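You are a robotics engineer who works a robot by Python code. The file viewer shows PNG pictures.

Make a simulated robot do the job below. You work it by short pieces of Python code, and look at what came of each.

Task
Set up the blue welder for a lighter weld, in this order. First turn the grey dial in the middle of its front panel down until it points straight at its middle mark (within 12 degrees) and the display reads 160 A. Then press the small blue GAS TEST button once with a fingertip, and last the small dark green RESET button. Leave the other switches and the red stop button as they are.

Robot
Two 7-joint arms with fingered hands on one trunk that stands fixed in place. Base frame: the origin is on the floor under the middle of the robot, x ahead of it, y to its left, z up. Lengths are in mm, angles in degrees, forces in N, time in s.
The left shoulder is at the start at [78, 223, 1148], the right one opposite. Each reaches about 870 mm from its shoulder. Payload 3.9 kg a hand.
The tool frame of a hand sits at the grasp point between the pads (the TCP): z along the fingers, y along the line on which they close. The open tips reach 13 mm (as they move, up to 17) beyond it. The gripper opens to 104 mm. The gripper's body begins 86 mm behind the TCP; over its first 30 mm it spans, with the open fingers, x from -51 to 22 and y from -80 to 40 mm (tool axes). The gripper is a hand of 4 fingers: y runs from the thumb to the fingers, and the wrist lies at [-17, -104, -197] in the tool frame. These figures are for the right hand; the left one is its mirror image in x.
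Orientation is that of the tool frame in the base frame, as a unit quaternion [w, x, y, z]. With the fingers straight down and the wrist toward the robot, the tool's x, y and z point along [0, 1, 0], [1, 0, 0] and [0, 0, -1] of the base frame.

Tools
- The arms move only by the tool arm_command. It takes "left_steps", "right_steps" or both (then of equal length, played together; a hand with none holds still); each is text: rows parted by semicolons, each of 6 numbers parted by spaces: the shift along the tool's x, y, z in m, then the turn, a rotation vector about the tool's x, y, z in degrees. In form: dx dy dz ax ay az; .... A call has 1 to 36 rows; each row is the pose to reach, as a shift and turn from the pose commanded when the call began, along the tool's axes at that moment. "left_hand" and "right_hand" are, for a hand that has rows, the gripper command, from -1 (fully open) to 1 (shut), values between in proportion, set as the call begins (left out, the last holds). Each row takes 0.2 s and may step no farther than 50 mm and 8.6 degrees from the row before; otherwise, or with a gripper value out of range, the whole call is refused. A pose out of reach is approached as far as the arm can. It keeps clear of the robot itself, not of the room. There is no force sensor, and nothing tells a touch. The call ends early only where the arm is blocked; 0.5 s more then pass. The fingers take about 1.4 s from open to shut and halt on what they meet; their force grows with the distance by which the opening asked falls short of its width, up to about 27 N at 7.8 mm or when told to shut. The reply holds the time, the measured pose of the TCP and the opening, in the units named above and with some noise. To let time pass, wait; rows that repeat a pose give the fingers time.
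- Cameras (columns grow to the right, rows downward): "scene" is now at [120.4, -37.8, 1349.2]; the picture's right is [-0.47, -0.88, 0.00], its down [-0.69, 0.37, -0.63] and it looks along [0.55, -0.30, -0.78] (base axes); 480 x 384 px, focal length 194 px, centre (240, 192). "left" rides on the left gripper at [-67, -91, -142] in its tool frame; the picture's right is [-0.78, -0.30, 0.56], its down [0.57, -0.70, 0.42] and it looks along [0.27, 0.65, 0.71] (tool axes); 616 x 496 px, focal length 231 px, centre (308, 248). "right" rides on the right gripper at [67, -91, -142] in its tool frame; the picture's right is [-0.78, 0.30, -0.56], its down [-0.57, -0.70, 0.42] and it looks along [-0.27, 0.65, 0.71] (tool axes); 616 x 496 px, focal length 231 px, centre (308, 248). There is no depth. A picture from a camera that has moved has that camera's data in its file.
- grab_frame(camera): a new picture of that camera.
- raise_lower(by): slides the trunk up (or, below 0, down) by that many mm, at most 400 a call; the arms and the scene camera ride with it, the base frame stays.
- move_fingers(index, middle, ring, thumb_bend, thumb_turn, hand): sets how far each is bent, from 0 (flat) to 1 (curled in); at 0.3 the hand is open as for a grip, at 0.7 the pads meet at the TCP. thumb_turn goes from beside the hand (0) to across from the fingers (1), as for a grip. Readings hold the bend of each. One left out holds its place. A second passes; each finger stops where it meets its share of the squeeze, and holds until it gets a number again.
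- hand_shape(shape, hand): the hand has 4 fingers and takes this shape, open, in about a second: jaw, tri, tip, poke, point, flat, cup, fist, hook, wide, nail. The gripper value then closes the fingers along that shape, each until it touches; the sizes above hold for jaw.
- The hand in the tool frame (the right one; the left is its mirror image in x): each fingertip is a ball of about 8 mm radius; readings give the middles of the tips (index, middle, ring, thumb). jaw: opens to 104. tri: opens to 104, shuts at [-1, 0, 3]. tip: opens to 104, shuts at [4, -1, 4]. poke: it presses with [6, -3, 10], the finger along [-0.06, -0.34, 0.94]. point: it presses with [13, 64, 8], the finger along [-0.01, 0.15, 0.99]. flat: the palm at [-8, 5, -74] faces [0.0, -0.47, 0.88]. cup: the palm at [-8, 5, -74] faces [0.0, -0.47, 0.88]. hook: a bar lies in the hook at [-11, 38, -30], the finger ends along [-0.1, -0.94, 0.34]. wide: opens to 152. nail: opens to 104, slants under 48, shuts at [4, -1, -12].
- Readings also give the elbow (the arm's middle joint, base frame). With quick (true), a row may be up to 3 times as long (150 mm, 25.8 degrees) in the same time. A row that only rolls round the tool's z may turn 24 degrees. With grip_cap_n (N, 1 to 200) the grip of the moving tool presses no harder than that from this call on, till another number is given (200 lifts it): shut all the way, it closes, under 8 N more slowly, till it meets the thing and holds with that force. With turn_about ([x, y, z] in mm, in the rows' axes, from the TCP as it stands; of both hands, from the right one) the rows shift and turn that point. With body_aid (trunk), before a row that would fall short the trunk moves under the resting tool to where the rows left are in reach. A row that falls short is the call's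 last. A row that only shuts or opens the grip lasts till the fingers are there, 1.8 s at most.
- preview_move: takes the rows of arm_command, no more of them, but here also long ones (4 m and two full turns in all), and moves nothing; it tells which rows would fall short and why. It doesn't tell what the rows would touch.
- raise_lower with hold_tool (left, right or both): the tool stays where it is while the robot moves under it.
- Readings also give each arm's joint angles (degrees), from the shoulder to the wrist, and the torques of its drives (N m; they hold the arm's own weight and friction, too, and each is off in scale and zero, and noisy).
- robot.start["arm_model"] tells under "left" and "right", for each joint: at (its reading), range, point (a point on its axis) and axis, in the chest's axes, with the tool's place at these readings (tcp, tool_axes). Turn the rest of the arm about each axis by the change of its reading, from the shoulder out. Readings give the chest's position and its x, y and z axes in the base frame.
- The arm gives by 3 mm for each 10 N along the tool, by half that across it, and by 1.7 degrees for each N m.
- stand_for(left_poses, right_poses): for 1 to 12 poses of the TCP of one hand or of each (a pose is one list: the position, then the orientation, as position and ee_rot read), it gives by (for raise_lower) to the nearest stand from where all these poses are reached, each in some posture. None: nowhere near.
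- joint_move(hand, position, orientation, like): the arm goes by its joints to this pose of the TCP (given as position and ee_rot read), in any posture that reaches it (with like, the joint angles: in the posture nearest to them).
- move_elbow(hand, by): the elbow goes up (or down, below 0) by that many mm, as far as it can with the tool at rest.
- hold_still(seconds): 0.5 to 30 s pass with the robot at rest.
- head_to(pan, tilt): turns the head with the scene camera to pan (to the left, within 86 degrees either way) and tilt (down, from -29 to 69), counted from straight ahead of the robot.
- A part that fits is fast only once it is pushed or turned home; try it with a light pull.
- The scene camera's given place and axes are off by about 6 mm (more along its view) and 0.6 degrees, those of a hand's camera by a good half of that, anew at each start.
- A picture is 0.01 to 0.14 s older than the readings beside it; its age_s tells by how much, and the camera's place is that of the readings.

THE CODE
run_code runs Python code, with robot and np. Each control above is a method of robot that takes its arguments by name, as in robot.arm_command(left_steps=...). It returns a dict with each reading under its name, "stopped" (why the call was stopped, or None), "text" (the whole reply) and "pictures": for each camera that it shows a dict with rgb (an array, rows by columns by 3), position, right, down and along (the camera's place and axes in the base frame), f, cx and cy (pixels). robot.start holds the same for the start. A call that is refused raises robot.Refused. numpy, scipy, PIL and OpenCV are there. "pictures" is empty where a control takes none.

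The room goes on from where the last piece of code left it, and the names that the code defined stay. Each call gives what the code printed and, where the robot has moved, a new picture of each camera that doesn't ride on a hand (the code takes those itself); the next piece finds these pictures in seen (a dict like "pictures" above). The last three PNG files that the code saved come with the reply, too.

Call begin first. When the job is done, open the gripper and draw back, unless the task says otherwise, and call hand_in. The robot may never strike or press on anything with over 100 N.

Request:
begin()

```text
The code runs in /workdir/runs/start0.
time: 0.0
left_position: [569.2, 118.7, 910.9]
left_ee_rot: [0.0, 0.707, 0.707, -0.001]
left_width: 103.6
left_shape: jaw
left_bend: [0.3, 0.3, 0.3, 0.3, 0.98]
left_fingertips: [[-11.5, 59.2, 2.7], [11.8, 60.3, 4.0], [34.2, 59.4, 0.6], [-0.1, -60.4, 1.7]]
left_joint angles: [22.4, 5.2, -19.6, 113.8, -3.2, -98.6, 25.7]
left_joint torques: [10.02, -1.3, 3.05, 3.88, -0.87, 0.79, 0.07]
left_elbow: [211.3, 228.3, 889.1]
right_position: [402.0, -312.9, 827.2]
right_ee_rot: [0.001, 0.706, 0.708, 0.0]
right_width: 103.4
right_shape: jaw
right_bend: [0.3, 0.3, 0.3, 0.3, 0.98]
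right_fingertips: [[11.9, 59.2, 3.0], [-10.8, 60.4, 4.0], [-35.2, 58.6, 0.4], [-0.6, -59.4, 1.1]]
right_joint angles: [-28.8, 48.5, -2.1, 142.8, 23.4, -67.1, 32.9]
right_joint torques: [2.19, 6.48, 5.41, 6.37, -1.18, 0.65, 0.04]
right_elbow: [-33.4, -431.6, 973.0]
trunk travel left (down, up): [-600.0, 340.0]
chest position: [-0.2, 0.3, 1148.1]
chest axes: [[1.0, 0.0002, -0.0001], [-0.0002, 1.0, 0.0001], [0.0001, -0.0001, 1.0]]
head pan, tilt: [-28.3, 51.1]
at 0 s; pictures: scene
```

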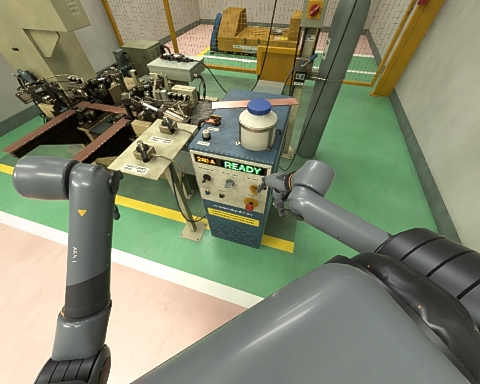

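```python
from PIL import Image
import json
def save(p,name,scale=1,crop=None):
    im=Image.fromarray(np.asarray(p['rgb']).astype(np.uint8))
    if crop: im=im.crop(crop)
    if scale!=1: im=im.resize((int(im.width*scale),int(im.height*scale)),Image.LANCZOS)
    im.save(name)
def grab(c):
    r=robot.grab_frame(camera=c)
    return r['pictures'][c]
print({k:v for k,v in robot.start.items() if k not in('pictures','text')})
ps=grab('scene'); pr=grab('right'); pl=grab('left')
for p in (ps,pr,pl): print({k:v for k,v in p.items() if k!='rgb'})
save(ps,'s.png',6,(170,85,320,255)); save(pr,'r.png',1.5); save(pl,'l.png',1.5)
```

```text
{'stopped': None, 'time': 0.0, 'left_position': [569.2, 118.7, 910.9], 'left_ee_rot': [0.0, 0.707, 0.707, -0.001], 'left_width': 103.6, 'left_shape': 'jaw', 'left_bend': [0.3, 0.3, 0.3, 0.3, 0.98], 'left_fingertips': [[-11.5, 59.2, 2.7], [11.8, 60.3, 4.0], [34.2, 59.4, 0.6], [-0.1, -60.4, 1.7]], 'left_joint angles': [22.4, 5.2, -19.6, 113.8, -3.2, -98.6, 25.7], 'left_joint torques': [10.02, -1.3, 3.05, 3.88, -0.87, 0.79, 0.07], 'left_elbow': [211.3, 228.3, 889.1], 'right_position': [402.0, -312.9, 827.2], 'right_ee_rot': [0.001, 0.706, 0.708, 0.0], 'right_width': 103.4, 'right_shape': 'jaw', 'right_bend': [0.3, 0.3, 0.3, 0.3, 0.98], 'right_fingertips': [[11.9, 59.2, 3.0], [-10.8, 60.4, 4.0], [-35.2, 58.6, 0.4], [-0.6, -59.4, 1.1]], 'right_joint angles': [-28.8, 48.5, -2.1, 142.8, 23.4, -67.1, 32.9], 'right_joint torques': [2.19, 6.48, 5.41, 6.37, -1.18, 0.65, 0.04], 'right_elbow': [-33.4, -431.6, 973.0], 'trunk travel left (down, up)': [-600.0, 340.0], 'chest position': [-0.2, 0.3, 1148.1], 'chest axes': [[1.0, 0.0002, -0.0001], [-0.0002, 1.0, 0.0001], [0.0001, -0.0001, 1.0]], 'head pan, tilt': [-28.3, 51.1], 'arm_model': {'left': {'at': [22.37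, 5.15, -19.61, 113.81, -3.23, -98.55, 25.71], 'range': [[-66.0, 170.0], [-23.0, 147.0], [-147.0, 147.0], [2.0, 144.0], [-164.0, 164.0], [-115.0, 115.0], [-172.0, 172.0]], 'point': [[69.9, 153.6, 0.1], [77.7, 222.7, 1.5], [110.0, 228.6, -78.8], [210.5, 229.3, -257.0], [298.7, 179.1, -207.1], [464.2, 135.2, -39.2], [497.3, 135.3, -83.2]], 'axis': [[0.0, -0.9554, -0.2954], [0.9247, -0.1124, 0.3636], [-0.3723, -0.068, 0.9256], [-0.385, -0.8961, -0.2207], [-0.6224, 0.4287, -0.6549], [-0.3461, -0.9012, -0.261], [-0.6017, -0.0003, 0.7987]], 'slides': [False, False, False, False, False, False, False], 'tcp': [568.6, 118.5, -235.8], 'tool_axes': [[-0.0005, 1.0, 0.0], [1.0, 0.0005, -0.0002], [-0.0002, 0.0, -1.0]]}, 'right': {'at': [-28.8, 48.46, -2.11, 142.79, 23.39, -67.07, 32.86], 'range': [[-66.0, 170.0], [-23.0, 147.0], [-147.0, 147.0], [2.0, 144.0], [-164.0, 164.0], [-115.0, 115.0], [-172.0, 172.0]], 'point': [[69.9, -153.4, 0.1], [60.0, -222.2, 2.5], [24.3, -284.4, -46.2], [-33.3, -433.1, -174.5], [72.8, -394.2, -179.3], [297.0, -330.0, -123.4], [330.1, -329.9, -167.3]], 'axis': [[0.0, -0.9553, 0.2956], [-0.8764, 0.1424, 0.4601], [-0.4117, -0.7173, -0.5622], [0.282, -0.6869, 0.6698], [0.852, 0.5004, 0.1544], [0.434, -0.8397, 0.3265], [0.6017, 0.0004, -0.7987]], 'slides': [False, False, False, False, False, False, False], 'tcp': [401.4, -313.1, -320.0], 'tool_axes': [[-0.0008, 1.0, -0.0001], [1.0, 0.0008, -0.0002], [-0.0002, -0.0001, -1.0]]}}}
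{'position': array([ 120.4,  -37.8, 1349.2]), 'right': array([-0.4733, -0.8809,  0.    ]), 'down': array([-0.6852,  0.3682, -0.6284]), 'along': array([ 0.5536, -0.2974, -0.7779]), 'f': 193.9, 'cx': 240.0, 'cy': 192.0, 'age_s': 0.043}
{'position': array([ 311.9, -245.8,  968.9]), 'right': array([ 0.2978, -0.7752,  0.5571]), 'down': array([-0.7004, -0.574 , -0.4243]), 'along': array([ 0.6486, -0.2639, -0.7139]), 'f': 231.2, 'cx': 308.0, 'cy': 248.0, 'age_s': 0.024}
{'position': array([ 476.7,   50.7, 1053.5]), 'right': array([-0.2947, -0.7754, -0.5584]), 'down': array([-0.702 ,  0.5722, -0.424 ]), 'along': array([ 0.6482,  0.2671, -0.713 ]), 'f': 231.2, 'cx': 308.0, 'cy': 248.0, 'age_s': 0.032}
at 0 s; pictures: s.png, r.png, l.png
```

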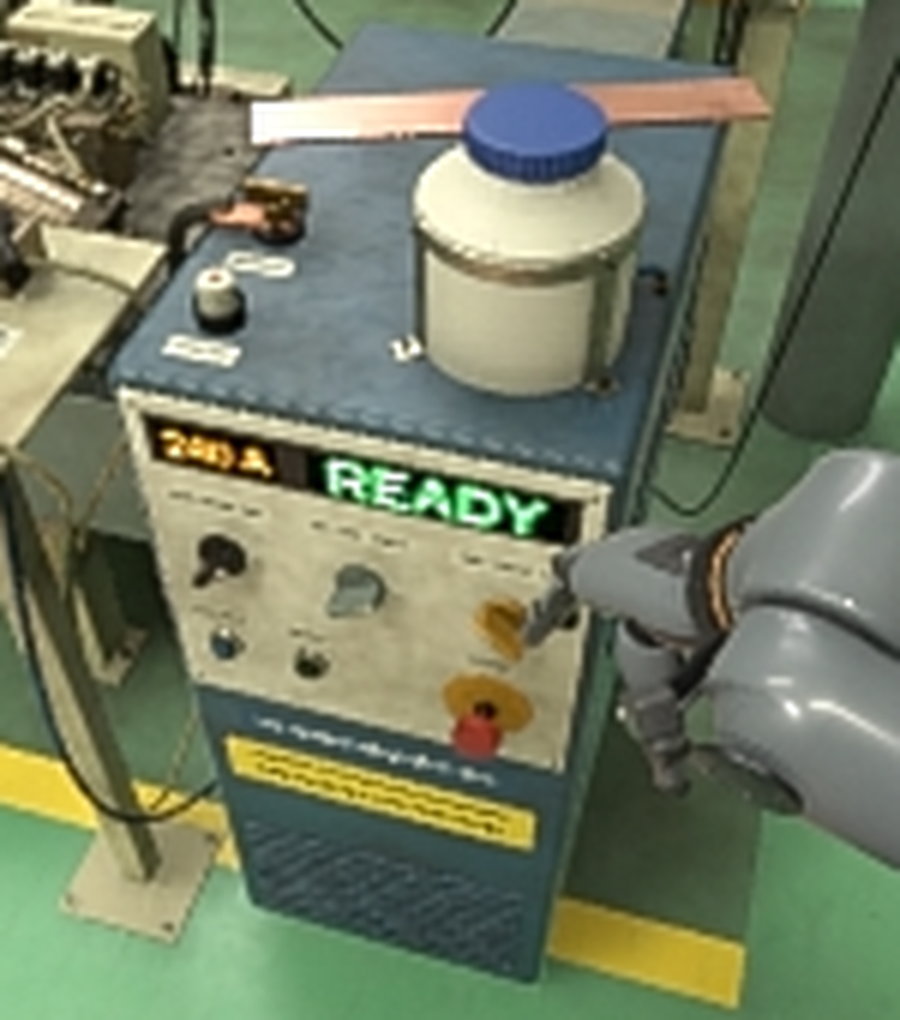

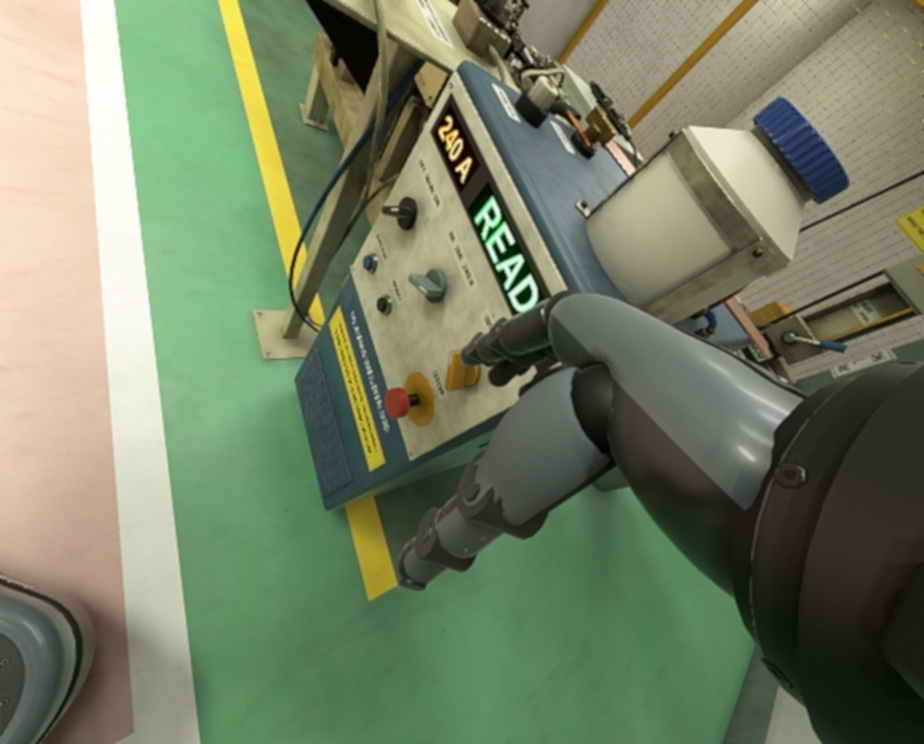

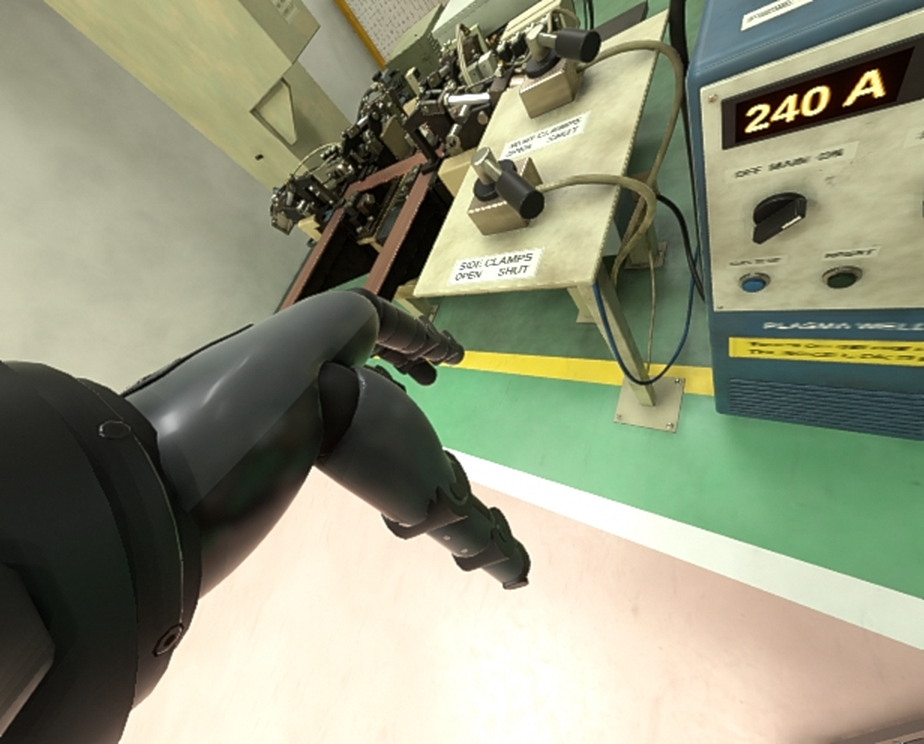

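```python
def ray(p,u,v):
    d=np.array(p['along'])+np.array(p['right'])*(u-p['cx'])/p['f']+np.array(p['down'])*(v-p['cy'])/p['f']
    return np.array(p['position'],float),d/np.linalg.norm(d)
def tri(*obs):
    A=np.zeros((3,3));b=np.zeros(3);rs=[ray(*o) for o in obs]
    for o,d in rs:
        M=np.eye(3)-np.outer(d,d);A+=M;b+=M@o
    x=np.linalg.solve(A,b)
    return x,[round(float(np.linalg.norm(np.cross(x-o,d))),1) for o,d in rs]
def proj(p,X):
    d=np.array(X)-p['position'];z=d@p['along']
    return np.array([p['cx']+p['f']*(d@p['right'])/z,p['cy']+p['f']*(d@p['down'])/z])
S=lambda u,v:(ps,170+u/6,85+v/6)
R=lambda u,v:(pr,u/1.5,v/1.5)
L=lambda u,v:(pl,u/1.5,v/1.5)
np.set_printoptions(precision=1,suppress=True)
print('blue',tri(S(226,645),R(368,263),L(754,284)))
print('green',tri(S(311,664),R(382,304),L(842,279)))
print('TL',tri(S(120,390),R(455,75),L(700,92)))
print('BL',tri(S(197,682),R(351,268),L(715,311)))
print('BR',tri(S(562,772),R(411,460)))
print('dial',tri(S(357,590),R(430,285)))
print('red',tri(S(478,735),R(397,402)))
print('main',tri(S(220,555),R(403,212),L(780,215)))
print('yellow',tri(S(503,628),R(462,370)))
print('cap',tri(S(535,115),R(815,145)))
save(pr,'r.png',5,(220,100,380,320))
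```

```text
blue (array([ 729.6, -180.9,  586.9]), [6.4, 4.5, 1.9])
green (array([ 675.8, -233.7,  589.2]), [6.8, 4.2, 2.6])
TL (array([ 770. , -157.1,  837.8]), [4.3, 2.4, 2.7])
BL (array([ 762. , -155.1,  519.4]), [3.5, 1.7, 1.9])
BR (array([ 521.9, -388.8,  531. ]), [2.8, 2.8])
dial (array([ 653. , -268.7,  690.3]), [3.5, 3.5])
red (array([ 550.1, -321. ,  593.1]), [3.7, 3.7])
main (array([ 716.5, -188.7,  703.9]), [7.2, 3.7, 3.6])
yellow (array([ 577.6, -352.8,  680.7]), [1.5, 1.5])
cap (array([ 692.8, -426.4, 1003.7]), [2.1, 2.1])
at 0 s; pictures: r.png
```

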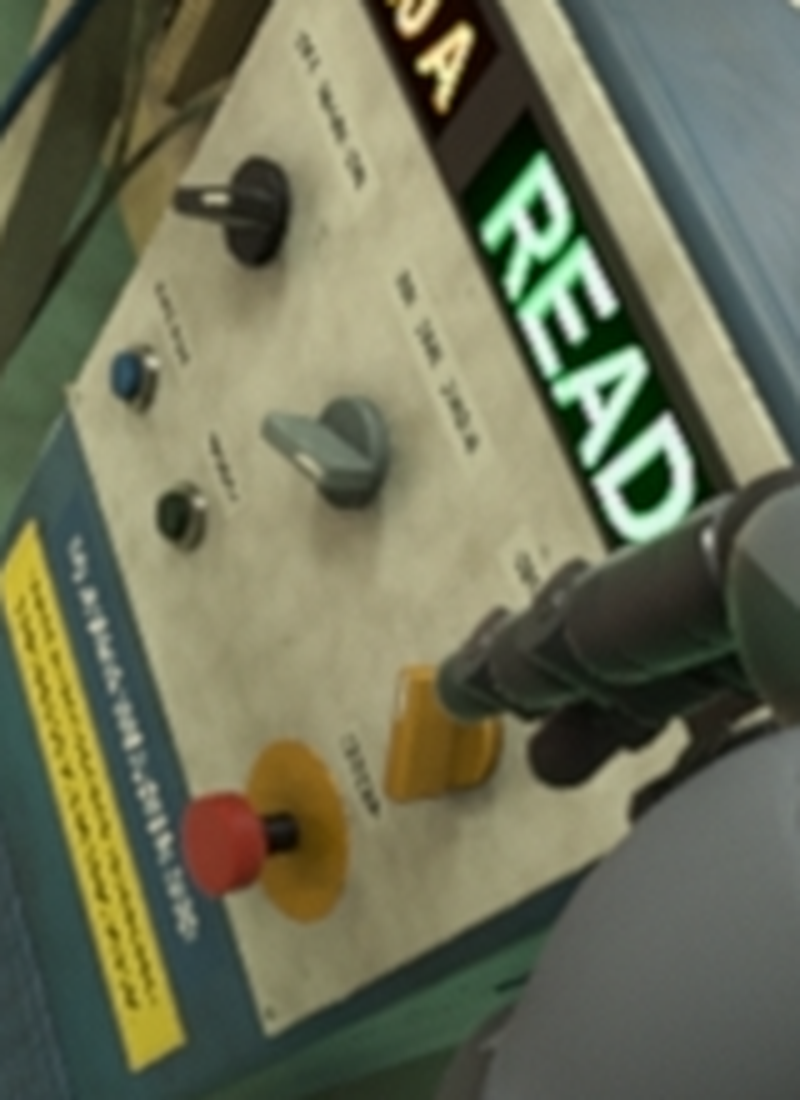

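```python
from scipy.spatial.transform import Rotation as Ro, Slerp
def q2R(q): return Ro.from_quat([q[1],q[2],q[3],q[0]]).as_matrix()
def R2q(M):
    q=Ro.from_matrix(M).as_quat(); return [float(q[3]),float(q[0]),float(q[1]),float(q[2])]
print('tablecorner',tri((ps,158,180),L(597,282)), tri((ps,108,168),L(415,295)))
n=np.array([0.70,-0.714,0]);n/=np.linalg.norm(n);up=np.array([0,0,1.]);rt=np.cross(n,up)
def ori(a,z=None):
    # a: clockwise angle of tool y from up, as seen facing the panel
    z=n if z is None else z/np.linalg.norm(z)
    y=np.cos(np.radians(a))*up+np.sin(np.radians(a))*rt
    y=y-z*(y@z);y/=np.linalg.norm(y)
    return np.column_stack([np.cross(y,z),y,z])
D=np.array([653,-269,690.])
for h in('right','left'):
  for name,angs in (('A',(90,120,150)),('B',(-90,-60,-30))):
    poses=[[*map(float,D-n*d),*R2q(ori(a))] for a in angs for d in (20,120)]
    r=robot.stand_for(**{h+'_poses':poses}); print(h,name,r['text'])
```

```text
tablecorner (array([672.1,  -0.1, 833.5]), [2.9, 2.9]) (array([882.6, 167.2, 793. ]), [1.4, 1.4])
right A by: -500.0
right B by: -200.0
left A by: -400.0
left B by: None
at 0 s; pictures: scene
```

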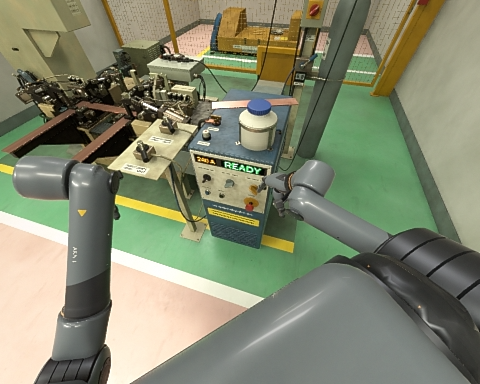

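```python
st={}
def upd(r):
    for k,v in r.items():
        if k not in('pictures','text'): st[k]=v
    if r.get('stopped'): print('STOPPED:',r['stopped'])
    return r
upd(robot.start)
def pose(h): return np.array(st[h+'_position'],float),q2R(st[h+'_ee_rot'])
cmd={h:pose(h) for h in('left','right')}
def rows_for(h,way,mm=30,deg=6,hold=0):
    p0,R0=cmd[h];pp,Rp=p0,R0;rows=[]
    for p1,R1 in way:
        p1=np.array(p1,float);R1=Rp if R1 is None else R1
        rv=Ro.from_matrix(Rp.T@R1).as_rotvec()
        k=int(max(1,np.ceil(np.linalg.norm(p1-pp)/mm),np.ceil(np.degrees(np.linalg.norm(rv))/deg)))
        for i in range(1,k+1):
            t=i/k;p=pp+(p1-pp)*t;Rm=Rp@Ro.from_rotvec(rv*t).as_matrix()
            rows.append([*(R0.T@(p-p0)/1000),*np.degrees(Ro.from_matrix(R0.T@Rm).as_rotvec())])
        pp,Rp=p1,R1
    rows+=[rows[-1]]*hold
    return '; '.join(' '.join('%.5f'%x for x in r) for r in rows),(pp,Rp)
def show(h):
    p,Rm=pose(h);pc,Rc=cmd[h]
    print(h,'t',st['time'],'pos',p,'err',p-pc,'rot err',np.degrees(Ro.from_matrix(Rc.T@Rm).as_rotvec()),'w',st[h+'_width'],'q',st[h+'_joint angles'],'tq',st[h+'_joint torques'],'elbow',st[h+'_elbow'])
def go(h,way,mm=30,deg=6,hold=0,grip=None,quiet=False,**kw):
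    if isinstance(way,tuple): way=[way]
    s,end=rows_for(h,way,mm,deg,hold)
    a={h+'_steps':s}
    if grip is not None:a[h+'_hand']=grip
    r=upd(robot.arm_command(**a,**kw))
    cmd[h]=end
    if not quiet: show(h)
    if r.get('stopped'): print(r['text'][:600]); cmd[h]=pose(h)
    return r
def prev(h,way,mm=30,deg=6):
    if isinstance(way,tuple): way=[way]
    s,_=rows_for(h,way,mm,deg); print(robot.preview_move(**{h+'_steps':s})['text'])
AM=robot.start['arm_model']
def fk(h,q,chest):
    m=AM[h];T=np.eye(4);pts=[]
    for i in range(7):
        pts.append((T@np.r_[m['point'][i],1])[:3]+chest)
        ax=np.array(m['axis'][i]);ax=ax/np.linalg.norm(ax);Rm=Ro.from_rotvec(ax*np.radians(q[i]-m['at'][i])).as_matrix();p=np.array(m['point'][i])
        Ti=np.eye(4);Ti[:3,:3]=Rm;Ti[:3,3]=p-Rm@p;T=T@Ti
    return (T@np.r_[m['tcp'],1])[:3]+chest,T[:3,:3]@np.array(m['tool_axes']).T,pts
from scipy.optimize import least_squares
def iks(h,p,Rm,cz,N=12,seed=None):
    rg=np.array(AM[h]['range']);mid=rg.mean(1);half=(rg[:,1]-rg[:,0])/2;out=[];rng=np.random.default_rng(0)
    def f(q):
        a,b,_=fk(h,q,np.array([0,0,cz]));return np.r_[a-p,np.degrees(Ro.from_matrix(Rm.T@b).as_rotvec())*3,0.7*((q-mid)/half)**3]
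    for i in range(N if seed is None else 1):
        q0=mid+half*rng.uniform(-.7,.7,7) if seed is None else np.clip(seed,rg[:,0]+1,rg[:,1]-1)
        s=least_squares(f,q0,bounds=(rg[:,0],rg[:,1]),max_nfev=80)
        if np.linalg.norm(s.fun[:6])<2 and all(np.abs(s.x-o).max()>15 for o in out): out.append(s.x)
    return out
go('left',([440,220,940],None))
go('right',([350,-270,860],None))
```

```text
left t 1.9 pos [439.6 221.  939.3] err [-0.4  1.  -0.7] rot err [0. 0. 0.] w 103.6 q [4.2, 7.6, -10.2, 144.0, 0.0, -110.3, 13.7] tq [6.08, 0.4, 1.85, 3.14, -0.66, 0.73, 0.11] elbow [123.0, 252.1, 861.3]
right t 4.4 pos [ 383.9 -297.1  837.5] err [ 33.9 -27.1 -22.5] rot err [0.1 0.1 0.2] w 103.7 q [-66.6, 101.7, 22.1, 143.9, 13.1, -39.5, 87.1] tq [3.67, 2.12, 5.91, 2.4, -0.87, 0.12, 0.01] elbow [47.3, -502.7, 1213.8]
at 4 s; pictures: scene
```

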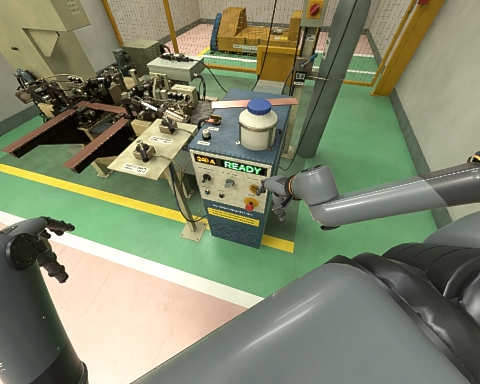

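```python
for cz in (948,848,748):
  for a in (-90,-30,0,90,150):
    for q in iks('right',D-n*20,ori(a),cz,N=6):
        print(cz,a,q,'elbow',fk('right',q,np.array([0,0,cz]))[2][3])
```

```text
948 -90 [  57.5   63.6  -83.1  113.4  153.7   75.2 -156.8] elbow [ 275.4 -434.9  902.4]
948 -90 [  0.2  12.7 -16.4  95.3 -74.2 -25.8  -3.9] elbow [  99.3 -278.5  664.2]
948 -90 [  -2.2  -18.1    9.9   96.1 -119.2    3.4   11.9] elbow [  89.2 -138.3  670.7]
948 -30 [  21.9   37.4  -50.6   95.9   96.9   81.  -110. ] elbow [ 199.2 -371.7  731.7]
948 -30 [   3.2    5.5  -18.9   93.    57.9   50.2 -102.3] elbow [ 114.9 -240.5  661.3]
948 -30 [ 16.5  29.1 -39.5  72.8 -98.7 -72.6  91.5] elbow [ 179.1 -341.5  704.5]
948 0 [ 17.4  14.9 -34.1  80.2  74.3  84.4 -80.8] elbow [ 185.6 -275.   684.8]
948 0 [  19.9   14.9  -29.9   57.5 -107.7  -86.2  120.1] elbow [ 199.4 -275.1  690.9]
948 90 [ 32.9  -8.4  -7.4  65.6  87.7 102.3  -7.4] elbow [ 246.7 -158.8  720.8]
948 90 [  36.4   -6.1  -12.8   40.8  -80.4 -104.7 -164.5] elbow [ 261.6 -164.5  730.5]
948 90 [ 93.5 -23.  146.4  46.3 -30.1  82.2  35.1] elbow [323.1 -53.3 907.6]
948 150 [ 26.2  -5.8  -4.4  90.  120.8  94.5  27.3] elbow [ 222.6 -179.1  701.1]
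948 150 [  28.2   -5.   -15.4   70.7  -54.4  -94.5 -131.7] elbow [ 229.9 -175.9  705.9]
948 150 [  91.9   34.4 -111.    71.7 -120.7   90.9   93.2] elbow [ 375.2 -273.3  984.6]
848 -90 [ 10.1  32.3 -27.6 110.1 -45.3 -46.8 -15.5] elbow [ 149.1 -363.1  605.2]
848 -90 [   3.   -23.    15.8  114.6 -164.    24.3   52.4] elbow [ 111.5 -116.9  580.5]
848 -30 [  20.7   42.5  -40.7  112.   104.7   74.8 -123.3] elbow [ 193.6 -396.   647.2]
848 -30 [   2.3    2.3  -13.5  110.4   69.5   36.9 -121.1] elbow [ 110.8 -227.3  560.2]
848 -30 [ 14.7  31.3 -31.9  89.6 -93.8 -63.8  77.3] elbow [ 171.5 -355.   608.4]
848 -30 [   8.4   18.4  -18.2   89.8 -109.8  -51.4   80.2] elbow [ 143.3 -303.2  577.9]
848 0 [ 17.9  22.2 -32.7  99.4  82.8  79.8 -96. ] elbow [ 189.  -310.7  596. ]
848 0 [ 11.6   7.4 -21.4  98.2  67.5  66.5 -92.3] elbow [ 158.3 -246.   571.2]
848 0 [  18.9   20.   -28.3   77.  -102.7  -79.   105.2] elbow [ 195.2 -301.2  595.6]
848 90 [ 33.1  -8.   -8.5  81.6  84.9 102.3 -24. ] elbow [ 247.8 -160.1  621.3]
848 150 [ 32.5  -8.1  -1.2  98.4 117.1 100.8  14.4] elbow [ 246.5 -163.7  619.4]
848 150 [  35.3   -1.3  -16.9   79.6  -49.8 -105.2 -141.6] elbow [ 261.8 -187.2  626.1]
848 150 [ 101.7   42.4 -108.5   79.9 -116.8   96.1   87.5] elbow [ 359.8 -295.4  945. ]
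748 -90 [ 33.6  63.3 -45.  121.3 -21.8 -65.5  -1.5] elbow [ 218.1 -456.8  648.3]
748 -90 [ 17.2  25.3 -20.4 118.7 -30.1 -55.3 -39. ] elbow [ 187.8 -330.8  503.3]
748 -90 [-57.6 146.4  37.7 118.   -4.9 -66.7  50.5] elbow [ 231.3 -397.9  902. ]
748 -30 [  14.9   30.   -20.1  122.2  109.2   56.2 -142.8] elbow [ 175.3 -353.6  509.2]
748 -30 [ 12.7  17.4 -15.2 100.5 -96.7 -45.   61.5] elbow [ 165.8 -298.1  483. ]
748 -30 [ 33.8  53.3 -51.4 102.9 -64.1 -79.6  68.3] elbow [ 234.3 -424.6  609.8]
748 0 [  16.8   13.8  -20.6  111.3   82.4   64.2 -109.4] elbow [ 186.  -275.6  485.1]
748 0 [  15.5    1.3   -6.1   90.6 -121.5  -54.4   97.9] elbow [ 177.9 -220.7  476.8]
748 0 [  20.6   18.4  -21.5   89.5 -100.6  -69.3   91.8] elbow [ 204.7 -295.4  498.4]
748 90 [ 39.1  -7.6  -7.3  90.   83.1 102.1 -38.1] elbow [ 270.3 -156.7  540. ]
748 90 [  41.5   -6.3   -6.7   67.   -90.4 -103.6  163.4] elbow [ 280.5 -160.6  548. ]
748 150 [ 43.3 -10.5   3.7 101.3 111.8 105.6   2.4] elbow [ 282.  -144.   555.1]
748 150 [ 114.9   46.6 -112.1   81.9 -108.7   97.4   80.4] elbow [ 334.  -297.2  907.9]
748 150 [  45.4   -4.2   -9.6   81.6  -54.8 -109.6 -153.8] elbow [ 295.6 -165.2  561.9]
at 4 s; pictures: none, as the robot has not moved
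```

```python
cmd['right']=pose('right'); cmd['left']=(pose('left')[0],cmd['left'][1])
P1=D-n*170+up*230
print(P1)
for cz in (1148,):
    for q in iks('right',P1,ori(-45),cz,N=8): print(q,fk('right',q,np.array([0,0,cz]))[2][3])
prev('right',[([470,-200,850],None),(P1,ori(-45))])
```

```text
[ 534.  -147.6  920. ]
[  11.7   34.3  -55.   119.9   94.1   80.1 -143.3] [ 148.3 -362.8  904.8]
[  4.3  25.5 -45.9  97.6 -99.7 -70.2  58. ] [ 113.6 -327.5  880.2]
[  -6.7   12.5  -32.1   98.1 -117.4  -55.5   63.4] [  58.8 -270.4  861.5]
[ -11.1    9.2  -37.3  118.1   69.7   50.7 -138.9] [  34.5 -251.3  860.8]
right hand would fall short: row 9, 10, 11, 12, 13, 14, 15, 16, 17, 18, 19, 20, 21 (row 9: joint 1, 2 at its end (1 is at the shoulder); short by 7.0 mm and 6.0 degrees; another posture of the arm reaches the last pose; with body_aid the robot looks for a place from which the rows are in reach)
right fingertips at the last pose, as now bent (base frame): [[571.0, -114.0, 954.0], [560.0, -126.0, 971.0], [545.0, -135.0, 988.0], [503.0, -178.0, 879.0]]
at 4 s; pictures: scene
```

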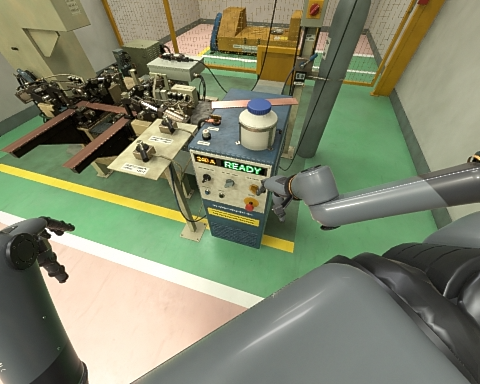

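```python
go('right',([480,-170,880],None))
r=upd(robot.move_elbow(hand='right',by=-300)); show('right')
prev('right',[(P1,ori(-45))])
```

```text
right t 6.1 pos [ 478.  -169.6  882.3] err [-2.   0.4  2.3] rot err [-0.1 -0.1  0. ] w 103.7 q [-53.5, 145.0, 31.6, 135.5, 34.3, -40.4, 115.4] tq [8.72, -0.36, 5.49, -1.75, -0.82, -0.25, 0.08] elbow [220.7, -402.1, 1308.6]
right t 7.0 pos [ 477.9 -169.7  881.9] err [-2.1  0.3  1.9] rot err [0. 0. 0.] w 103.7 q [-66.0, 139.3, 43.7, 135.0, 35.2, -46.1, 107.5] tq [9.37, -0.48, 6.24, -1.35, -1.04, -0.03, 0.08] elbow [215.4, -427.4, 1274.2]
right hand would fall short: row 4, 5, 6, 7, 8, 9, 10, 11, 12, 13, 14, 15, 16 (row 4: joint 1, 2 at its end (1 is at the shoulder); short by 6.0 mm and 7.0 degrees; another posture of the arm reaches the last pose; with body_aid the robot looks for a place from which the rows are in reach)
right fingertips at the last pose, as now bent (base frame): [[571.0, -114.0, 954.0], [560.0, -126.0, 971.0], [545.0, -135.0, 988.0], [503.0, -178.0, 879.0]]
at 7 s; pictures: scene
```

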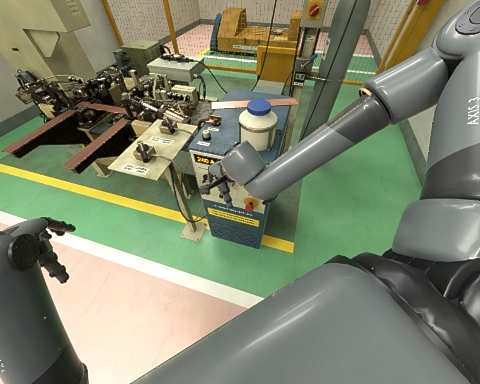

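```python
q0=np.array(st['right_joint angles']);ch=np.array(st['chest position']);print(ch)
P0=np.array([762,-155,519.])
for P in (P1,P1-n*50+up*30):
  q1=iks('right',P,ori(-45),ch[2],seed=[4.3,25.5,-45.9,97.6,-99.7,-70.2,58.])[0];print(P,q1)
  for t in np.linspace(0,1,11):
    p,Rm,pts=fk('right',q0+(q1-q0)*t,ch); print(round(t,1),p,'clear',round((P0-p)@n),'elbow',pts[3],'wrist',pts[5])
```

```text
[  -0.1    0.5 1148.5]
[ 534.  -147.6  920. ] [  4.3  25.5 -45.9  97.5 -99.8 -70.2  58.1]
0.0 [ 477.4 -169.3  880.8] clear 189 elbow [ 216.1 -427.6 1277.1] wrist [ 373.5 -186.  1077.7]
0.1 [ 534.8 -275.8  931.8] clear 73 elbow [ 166.  -460.3 1274.5] wrist [ 386.9 -254.8 1097.8]
0.2 [ 555.1 -377.7  974.8] clear -14 elbow [ 117.1 -486.1 1254.9] wrist [ 383.4 -318.8 1104.7]
0.3 [ 548.3 -463.2  997.2] clear -70 elbow [  74.2 -503.3 1219.5] wrist [ 369.2 -370.7 1093.3]
0.4 [ 528.7 -522.2  994.3] clear -99 elbow [  41.6 -510.9 1171.3] wrist [ 352.2 -403.8 1062.6]
0.5 [ 510.2 -547.5  969.3] clear -104 elbow [  22.3 -507.6 1114.4] wrist [ 339.  -412.3 1016.7]
0.6 [ 502.5 -535.   932.1] clear -90 elbow [  17.6 -492.8 1054.2] wrist [ 333.7 -392.3  963.3]
0.7 [ 508.9 -483.7  896.2] clear -58 elbow [  27.2 -466.4  996.1] wrist [ 336.3 -343.1  912.5]
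0.8 [ 524.6 -396.7  875.9] clear -6 elbow [  48.9 -429.1  945.2] wrist [ 342.5 -267.5  874.2]
0.9 [ 538.2 -280.6  882.1] clear 67 elbow [  79.2 -381.9  905.8] wrist [ 344.9 -172.1  855.3]
1.0 [ 533.9 -147.1  920. ] clear 165 elbow [ 113.5 -326.9  880.7] wrist [335.  -66.8 858.1]
[ 499.  -111.9  950. ] [   2.3   22.   -49.3  103.7 -101.4  -71.6   49.8]
0.0 [ 477.4 -169.3  880.8] clear 189 elbow [ 216.1 -427.6 1277.1] wrist [ 373.5 -186.  1077.7]
0.1 [ 529.3 -276.   927.5] clear 76 elbow [ 164.7 -461.4 1273.5] wrist [ 383.3 -255.  1095.1]
0.2 [ 545.3 -375.7  965.1] clear -6 elbow [ 114.3 -487.6 1252.5] wrist [ 376.5 -317.2 1098.8]
0.3 [ 536.1 -456.4  982.2] clear -57 elbow [  69.9 -504.5 1215.5] wrist [ 359.6 -365.4 1084.3]
0.4 [ 515.6 -508.7  975.5] clear -80 elbow [  35.9 -510.8 1165.5] wrist [ 340.5 -393.  1051.7]
0.5 [ 497.3 -525.8  949.5] clear -79 elbow [  15.3 -505.5 1107. ] wrist [ 325.7 -394.6 1005.8]
0.6 [ 489.9 -504.7  915.1] clear -59 elbow [   9.6 -488.  1045.4] wrist [ 318.6 -367.2  955.2]
0.7 [ 495.  -445.9  886.2] clear -21 elbow [  18.3 -458.6  986.5] wrist [ 318.6 -311.2  910.4]
0.8 [ 507.  -354.   876.9] clear 36 elbow [  39.2 -417.9  935.5] wrist [ 320.9 -230.7  881. ]
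0.9 [ 513.5 -238.   897.1] clear 115 elbow [  68.5 -367.5  896.7] wrist [ 317.5 -133.8  873.3]
1.0 [ 498.9 -111.4  950. ] clear 215 elbow [ 101.6 -309.8  873. ] wrist [300.  -31.1 888.1]
at 7 s; pictures: none, as the robot has not moved
```

```python
r=upd(robot.raise_lower(by=250)); print(st['chest position'],st['right_position'],st['left_position'])
P=P1+up*250
r=upd(robot.joint_move(hand='right',position=list(map(float,P)),orientation=R2q(ori(-45)),like=[4.3,25.5,-45.9,97.6,-99.7,-70.2,58.]))
cmd['right']=(P,ori(-45)); show('right'); print(r['text'])
```

```text
[-0.4, 0.5, 1395.8] [479.2, -170.0, 1128.7] [439.4, 220.3, 1189.8]
Traceback (most recent call last):
  File "code9", line 4, in <module>
    r=upd(robot.joint_move(hand='right',position=list(map(float,P)),orientation=R2q(ori(-45)),like=[4.3,25.5,-45.9,97.6,-99.7,-70.2,58.]))
          ~~~~~~~~~~~~~~~~^^^^^^^^^^^^^^^^^^^^^^^^^^^^^^^^^^^^^^^^^^^^^^^^^^^^^^^^^^^^^^^^^^^^^^^^^^^^^^^^^^^^^^^^^^^^^^^^^^^^^^^^^^^^^^^
Refused: it found no way there; nothing moved
at 11 s; pictures: scene
```

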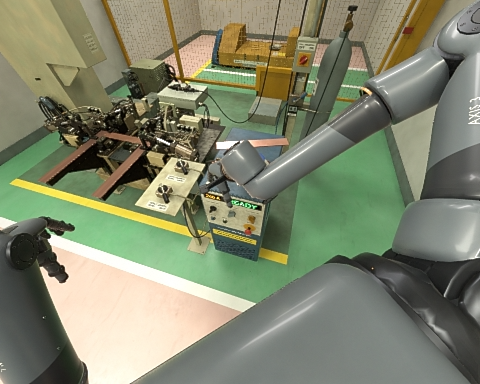

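```python
q0=np.array(st['right_joint angles']);ch=np.array(st['chest position'])
q1=np.array([4.3,25.5,-45.9,97.6,-99.7,-70.2,58.])
def jm(h,p,Rm,like):
    r=upd(robot.joint_move(hand=h,position=list(map(float,p)),orientation=R2q(Rm),like=list(map(float,like))))
    cmd[h]=(np.array(p,float),Rm); show(h); return r
qm=(q0+q1)/2;p,Rm,_=fk('right',qm,ch);print(p)
jm('right',p,Rm,qm)
jm('right',P,ori(-45),q1)
```

```text
[ 510.2 -547.2 1217.5]
right t 13.1 pos [ 510.3 -546.  1218.4] err [0.1 1.2 0.9] rot err [-0.2  0.2  0. ] w 103.7 q [-29.5, 77.5, -0.4, 116.1, -33.8, -56.4, 79.0] tq [4.48, 11.14, 8.5, 2.37, -0.6, -0.35, 0.12] elbow [15.4, -502.5, 1342.3]
Traceback (most recent call last):
  File "code10", line 9, in <module>
    jm('right',P,ori(-45),q1)
    ~~^^^^^^^^^^^^^^^^^^^^^^^
  File "code10", line 5, in jm
    r=upd(robot.joint_move(hand=h,position=list(map(float,p)),orientation=R2q(Rm),like=list(map(float,like))))
          ~~~~~~~~~~~~~~~~^^^^^^^^^^^^^^^^^^^^^^^^^^^^^^^^^^^^^^^^^^^^^^^^^^^^^^^^^^^^^^^^^^^^^^^^^^^^^^^^^^^
Refused: it found no way there; nothing moved
at 13 s; pictures: scene
```

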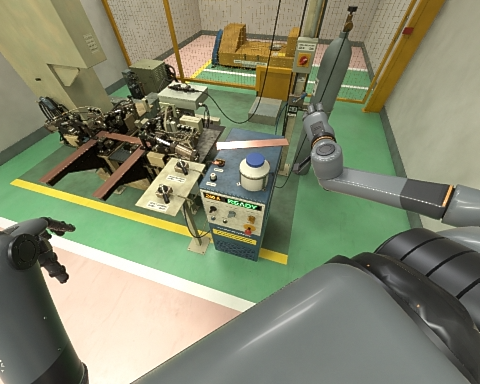

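```python
prev('right',(P,ori(-45)))
prev('right',(P,ori(-90)))
```

```text
every row is in reach
right fingertips at the last pose, as now bent (base frame): [[572.0, -115.0, 1203.0], [562.0, -126.0, 1220.0], [547.0, -135.0, 1237.0], [504.0, -178.0, 1128.0]]
every row is in reach
right fingertips at the last pose, as now bent (base frame): [[578.0, -108.0, 1158.0], [580.0, -108.0, 1181.0], [577.0, -106.0, 1205.0], [492.0, -190.0, 1170.0]]
at 13 s; pictures: scene
```

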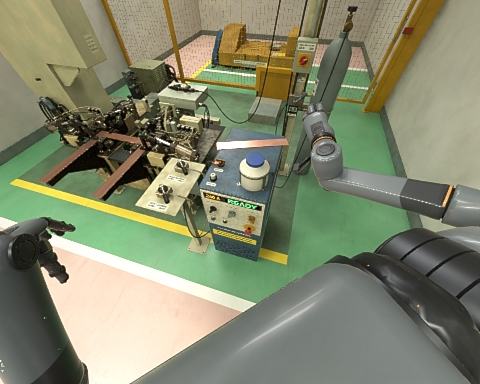

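```python
go('right',(P,ori(-60)))
print(st['chest position'])
```

```text
right t 16.5 pos [ 534.8 -148.1 1169. ] err [ 0.8 -0.5 -1. ] rot err [-0.1 -0.1 -0.2] w 103.7 q [14.8, 37.6, -59.4, 104.5, -79.4, -76.8, 40.6] tq [7.39, 2.49, 5.31, 7.11, -0.66, -0.17, 0.12] elbow [162.0, -373.2, 1165.0]
[0.1, -0.7, 1396.0]
at 17 s; pictures: scene
```

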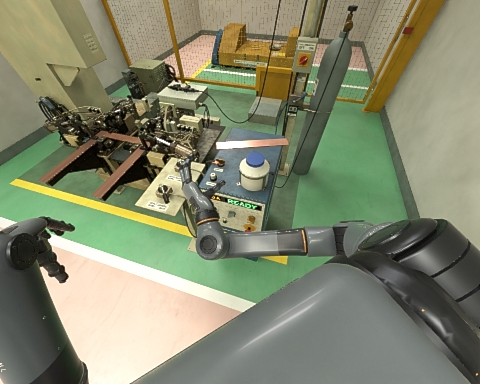

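```python
def sync():
    for h in('left','right'): cmd[h]=(pose(h)[0],cmd[h][1])
r=upd(robot.raise_lower(by=-280)); sync(); show('right')
r=upd(robot.raise_lower(by=-200)); sync(); show('right'); show('left'); print(st['chest position'])
upd(robot.head_to(pan=-25,tilt=35))
pr=grab('right'); save(pr,'r.png',2)
pl=grab('left'); save(pl,'l.png',1.5)
```

```text
right t 20.4 pos [ 534.7 -147.6  890.4] err [0. 0. 0.] rot err [-0.1 -0.  -0.3] w 103.7 q [14.6, 37.5, -59.2, 104.4, -79.5, -76.6, 40.7] tq [7.4, 1.56, 4.92, 6.42, -0.8, -0.33, 0.12] elbow [161.1, -377.6, 885.8]
right t 23.3 pos [ 533.5 -147.6  691.8] err [0. 0. 0.] rot err [-0.1 -0.  -0.3] w 103.7 q [14.6, 37.5, -59.3, 104.4, -79.6, -76.6, 40.8] tq [7.37, 1.59, 4.9, 6.44, -0.84, -0.35, 0.12] elbow [160.5, -374.0, 687.5]
left t 23.3 pos [439.4 219.8 709.7] err [0. 0. 0.] rot err [0. 0. 0.] w 103.6 q [4.1, 7.4, -10.3, 143.7, -0.2, -110.1, 13.6] tq [5.56, 0.29, 1.73, 2.94, -0.69, 0.95, 0.0] elbow [118.3, 254.4, 635.4]
[0.7, 0.7, 918.2]
at 25 s; pictures: scene, r.png, l.png
```

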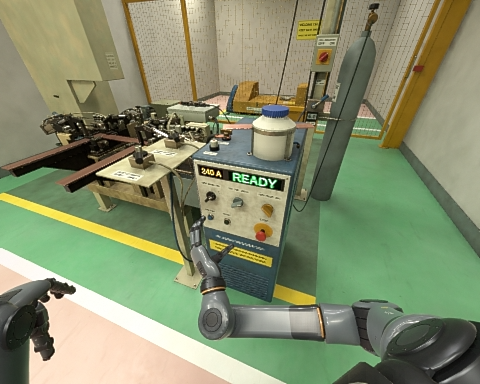

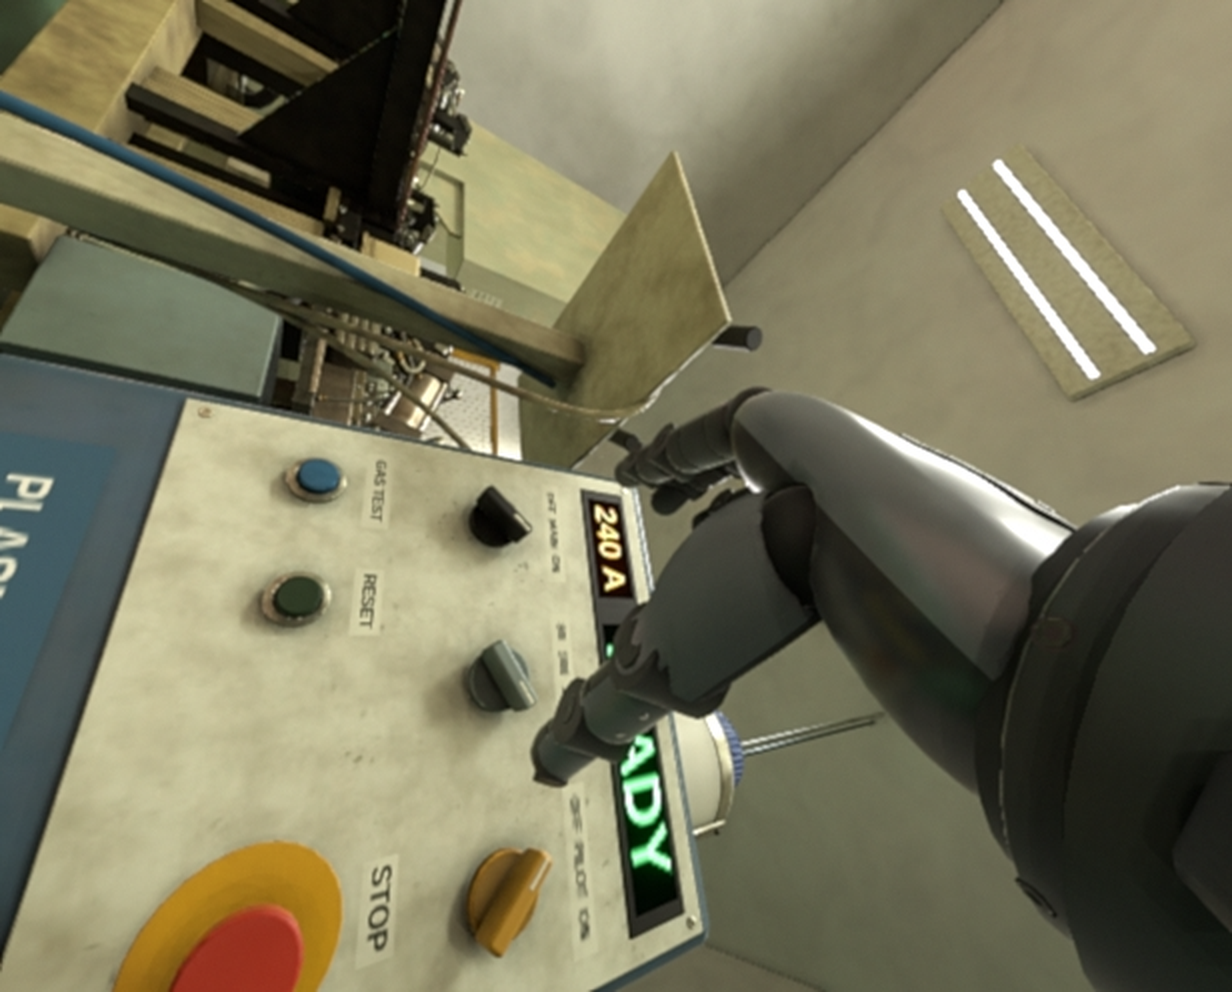

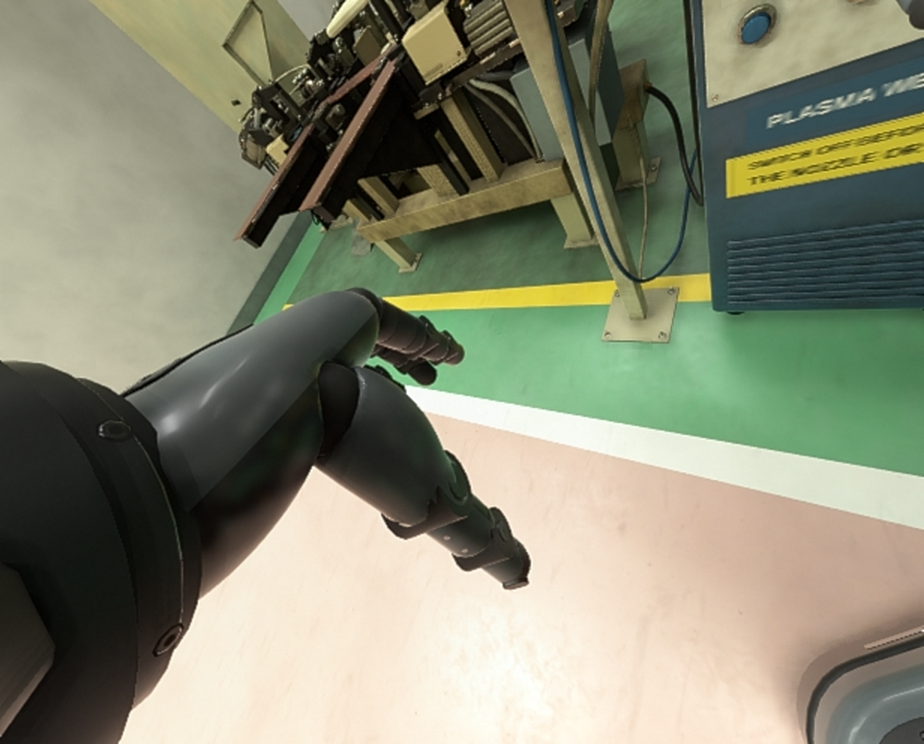

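```python
views=[pr]
CAM=np.array([67,-91,-142.])
Rm=ori(-60)
go('right',(D-n*95-Rm@np.array([67,-91,0.]),Rm)); views.append(grab('right'))
go('right',(D-n*95,ori(-90))); views.append(grab('right'))
go('right',(D-n*95,ori(-30))); views.append(grab('right'))
for i in (1,2,3): save(views[i],f'v{i}.png',2)
```

```text
right t 26.0 pos [ 620.6 -169.   793.1] err [ 1.8  0.4 -0.4] rot err [-0.1  0.2 -0.2] w 103.7 q [25.2, 38.8, -49.0, 106.0, -64.2, -67.9, 30.8] tq [10.47, 3.81, 6.54, 6.2, -0.86, -0.01, 0.13] elbow [216.2, -376.9, 712.0]
right t 27.7 pos [ 588.6 -201.7  689. ] err [ 2.1 -0.5 -1. ] rot err [-0.1  0.2  0.1] w 103.7 q [17.9, 47.2, -54.5, 110.3, -52.9, -65.3, 10.2] tq [8.72, 4.8, 6.71, 6.32, -0.9, -0.09, 0.1] elbow [173.4, -410.9, 719.6]
right t 30.2 pos [ 588.  -201.8  687.4] err [ 1.5 -0.6 -2.6] rot err [0.1 0.  0.2] w 103.7 q [18.0, 33.8, -52.2, 86.4, -89.5, -83.2, 79.3] tq [9.88, 2.7, 5.52, 6.1, -0.36, -0.41, 0.03] elbow [183.5, -357.8, 684.8]
at 30 s; pictures: scene, v1.png, v2.png, v3.png
```

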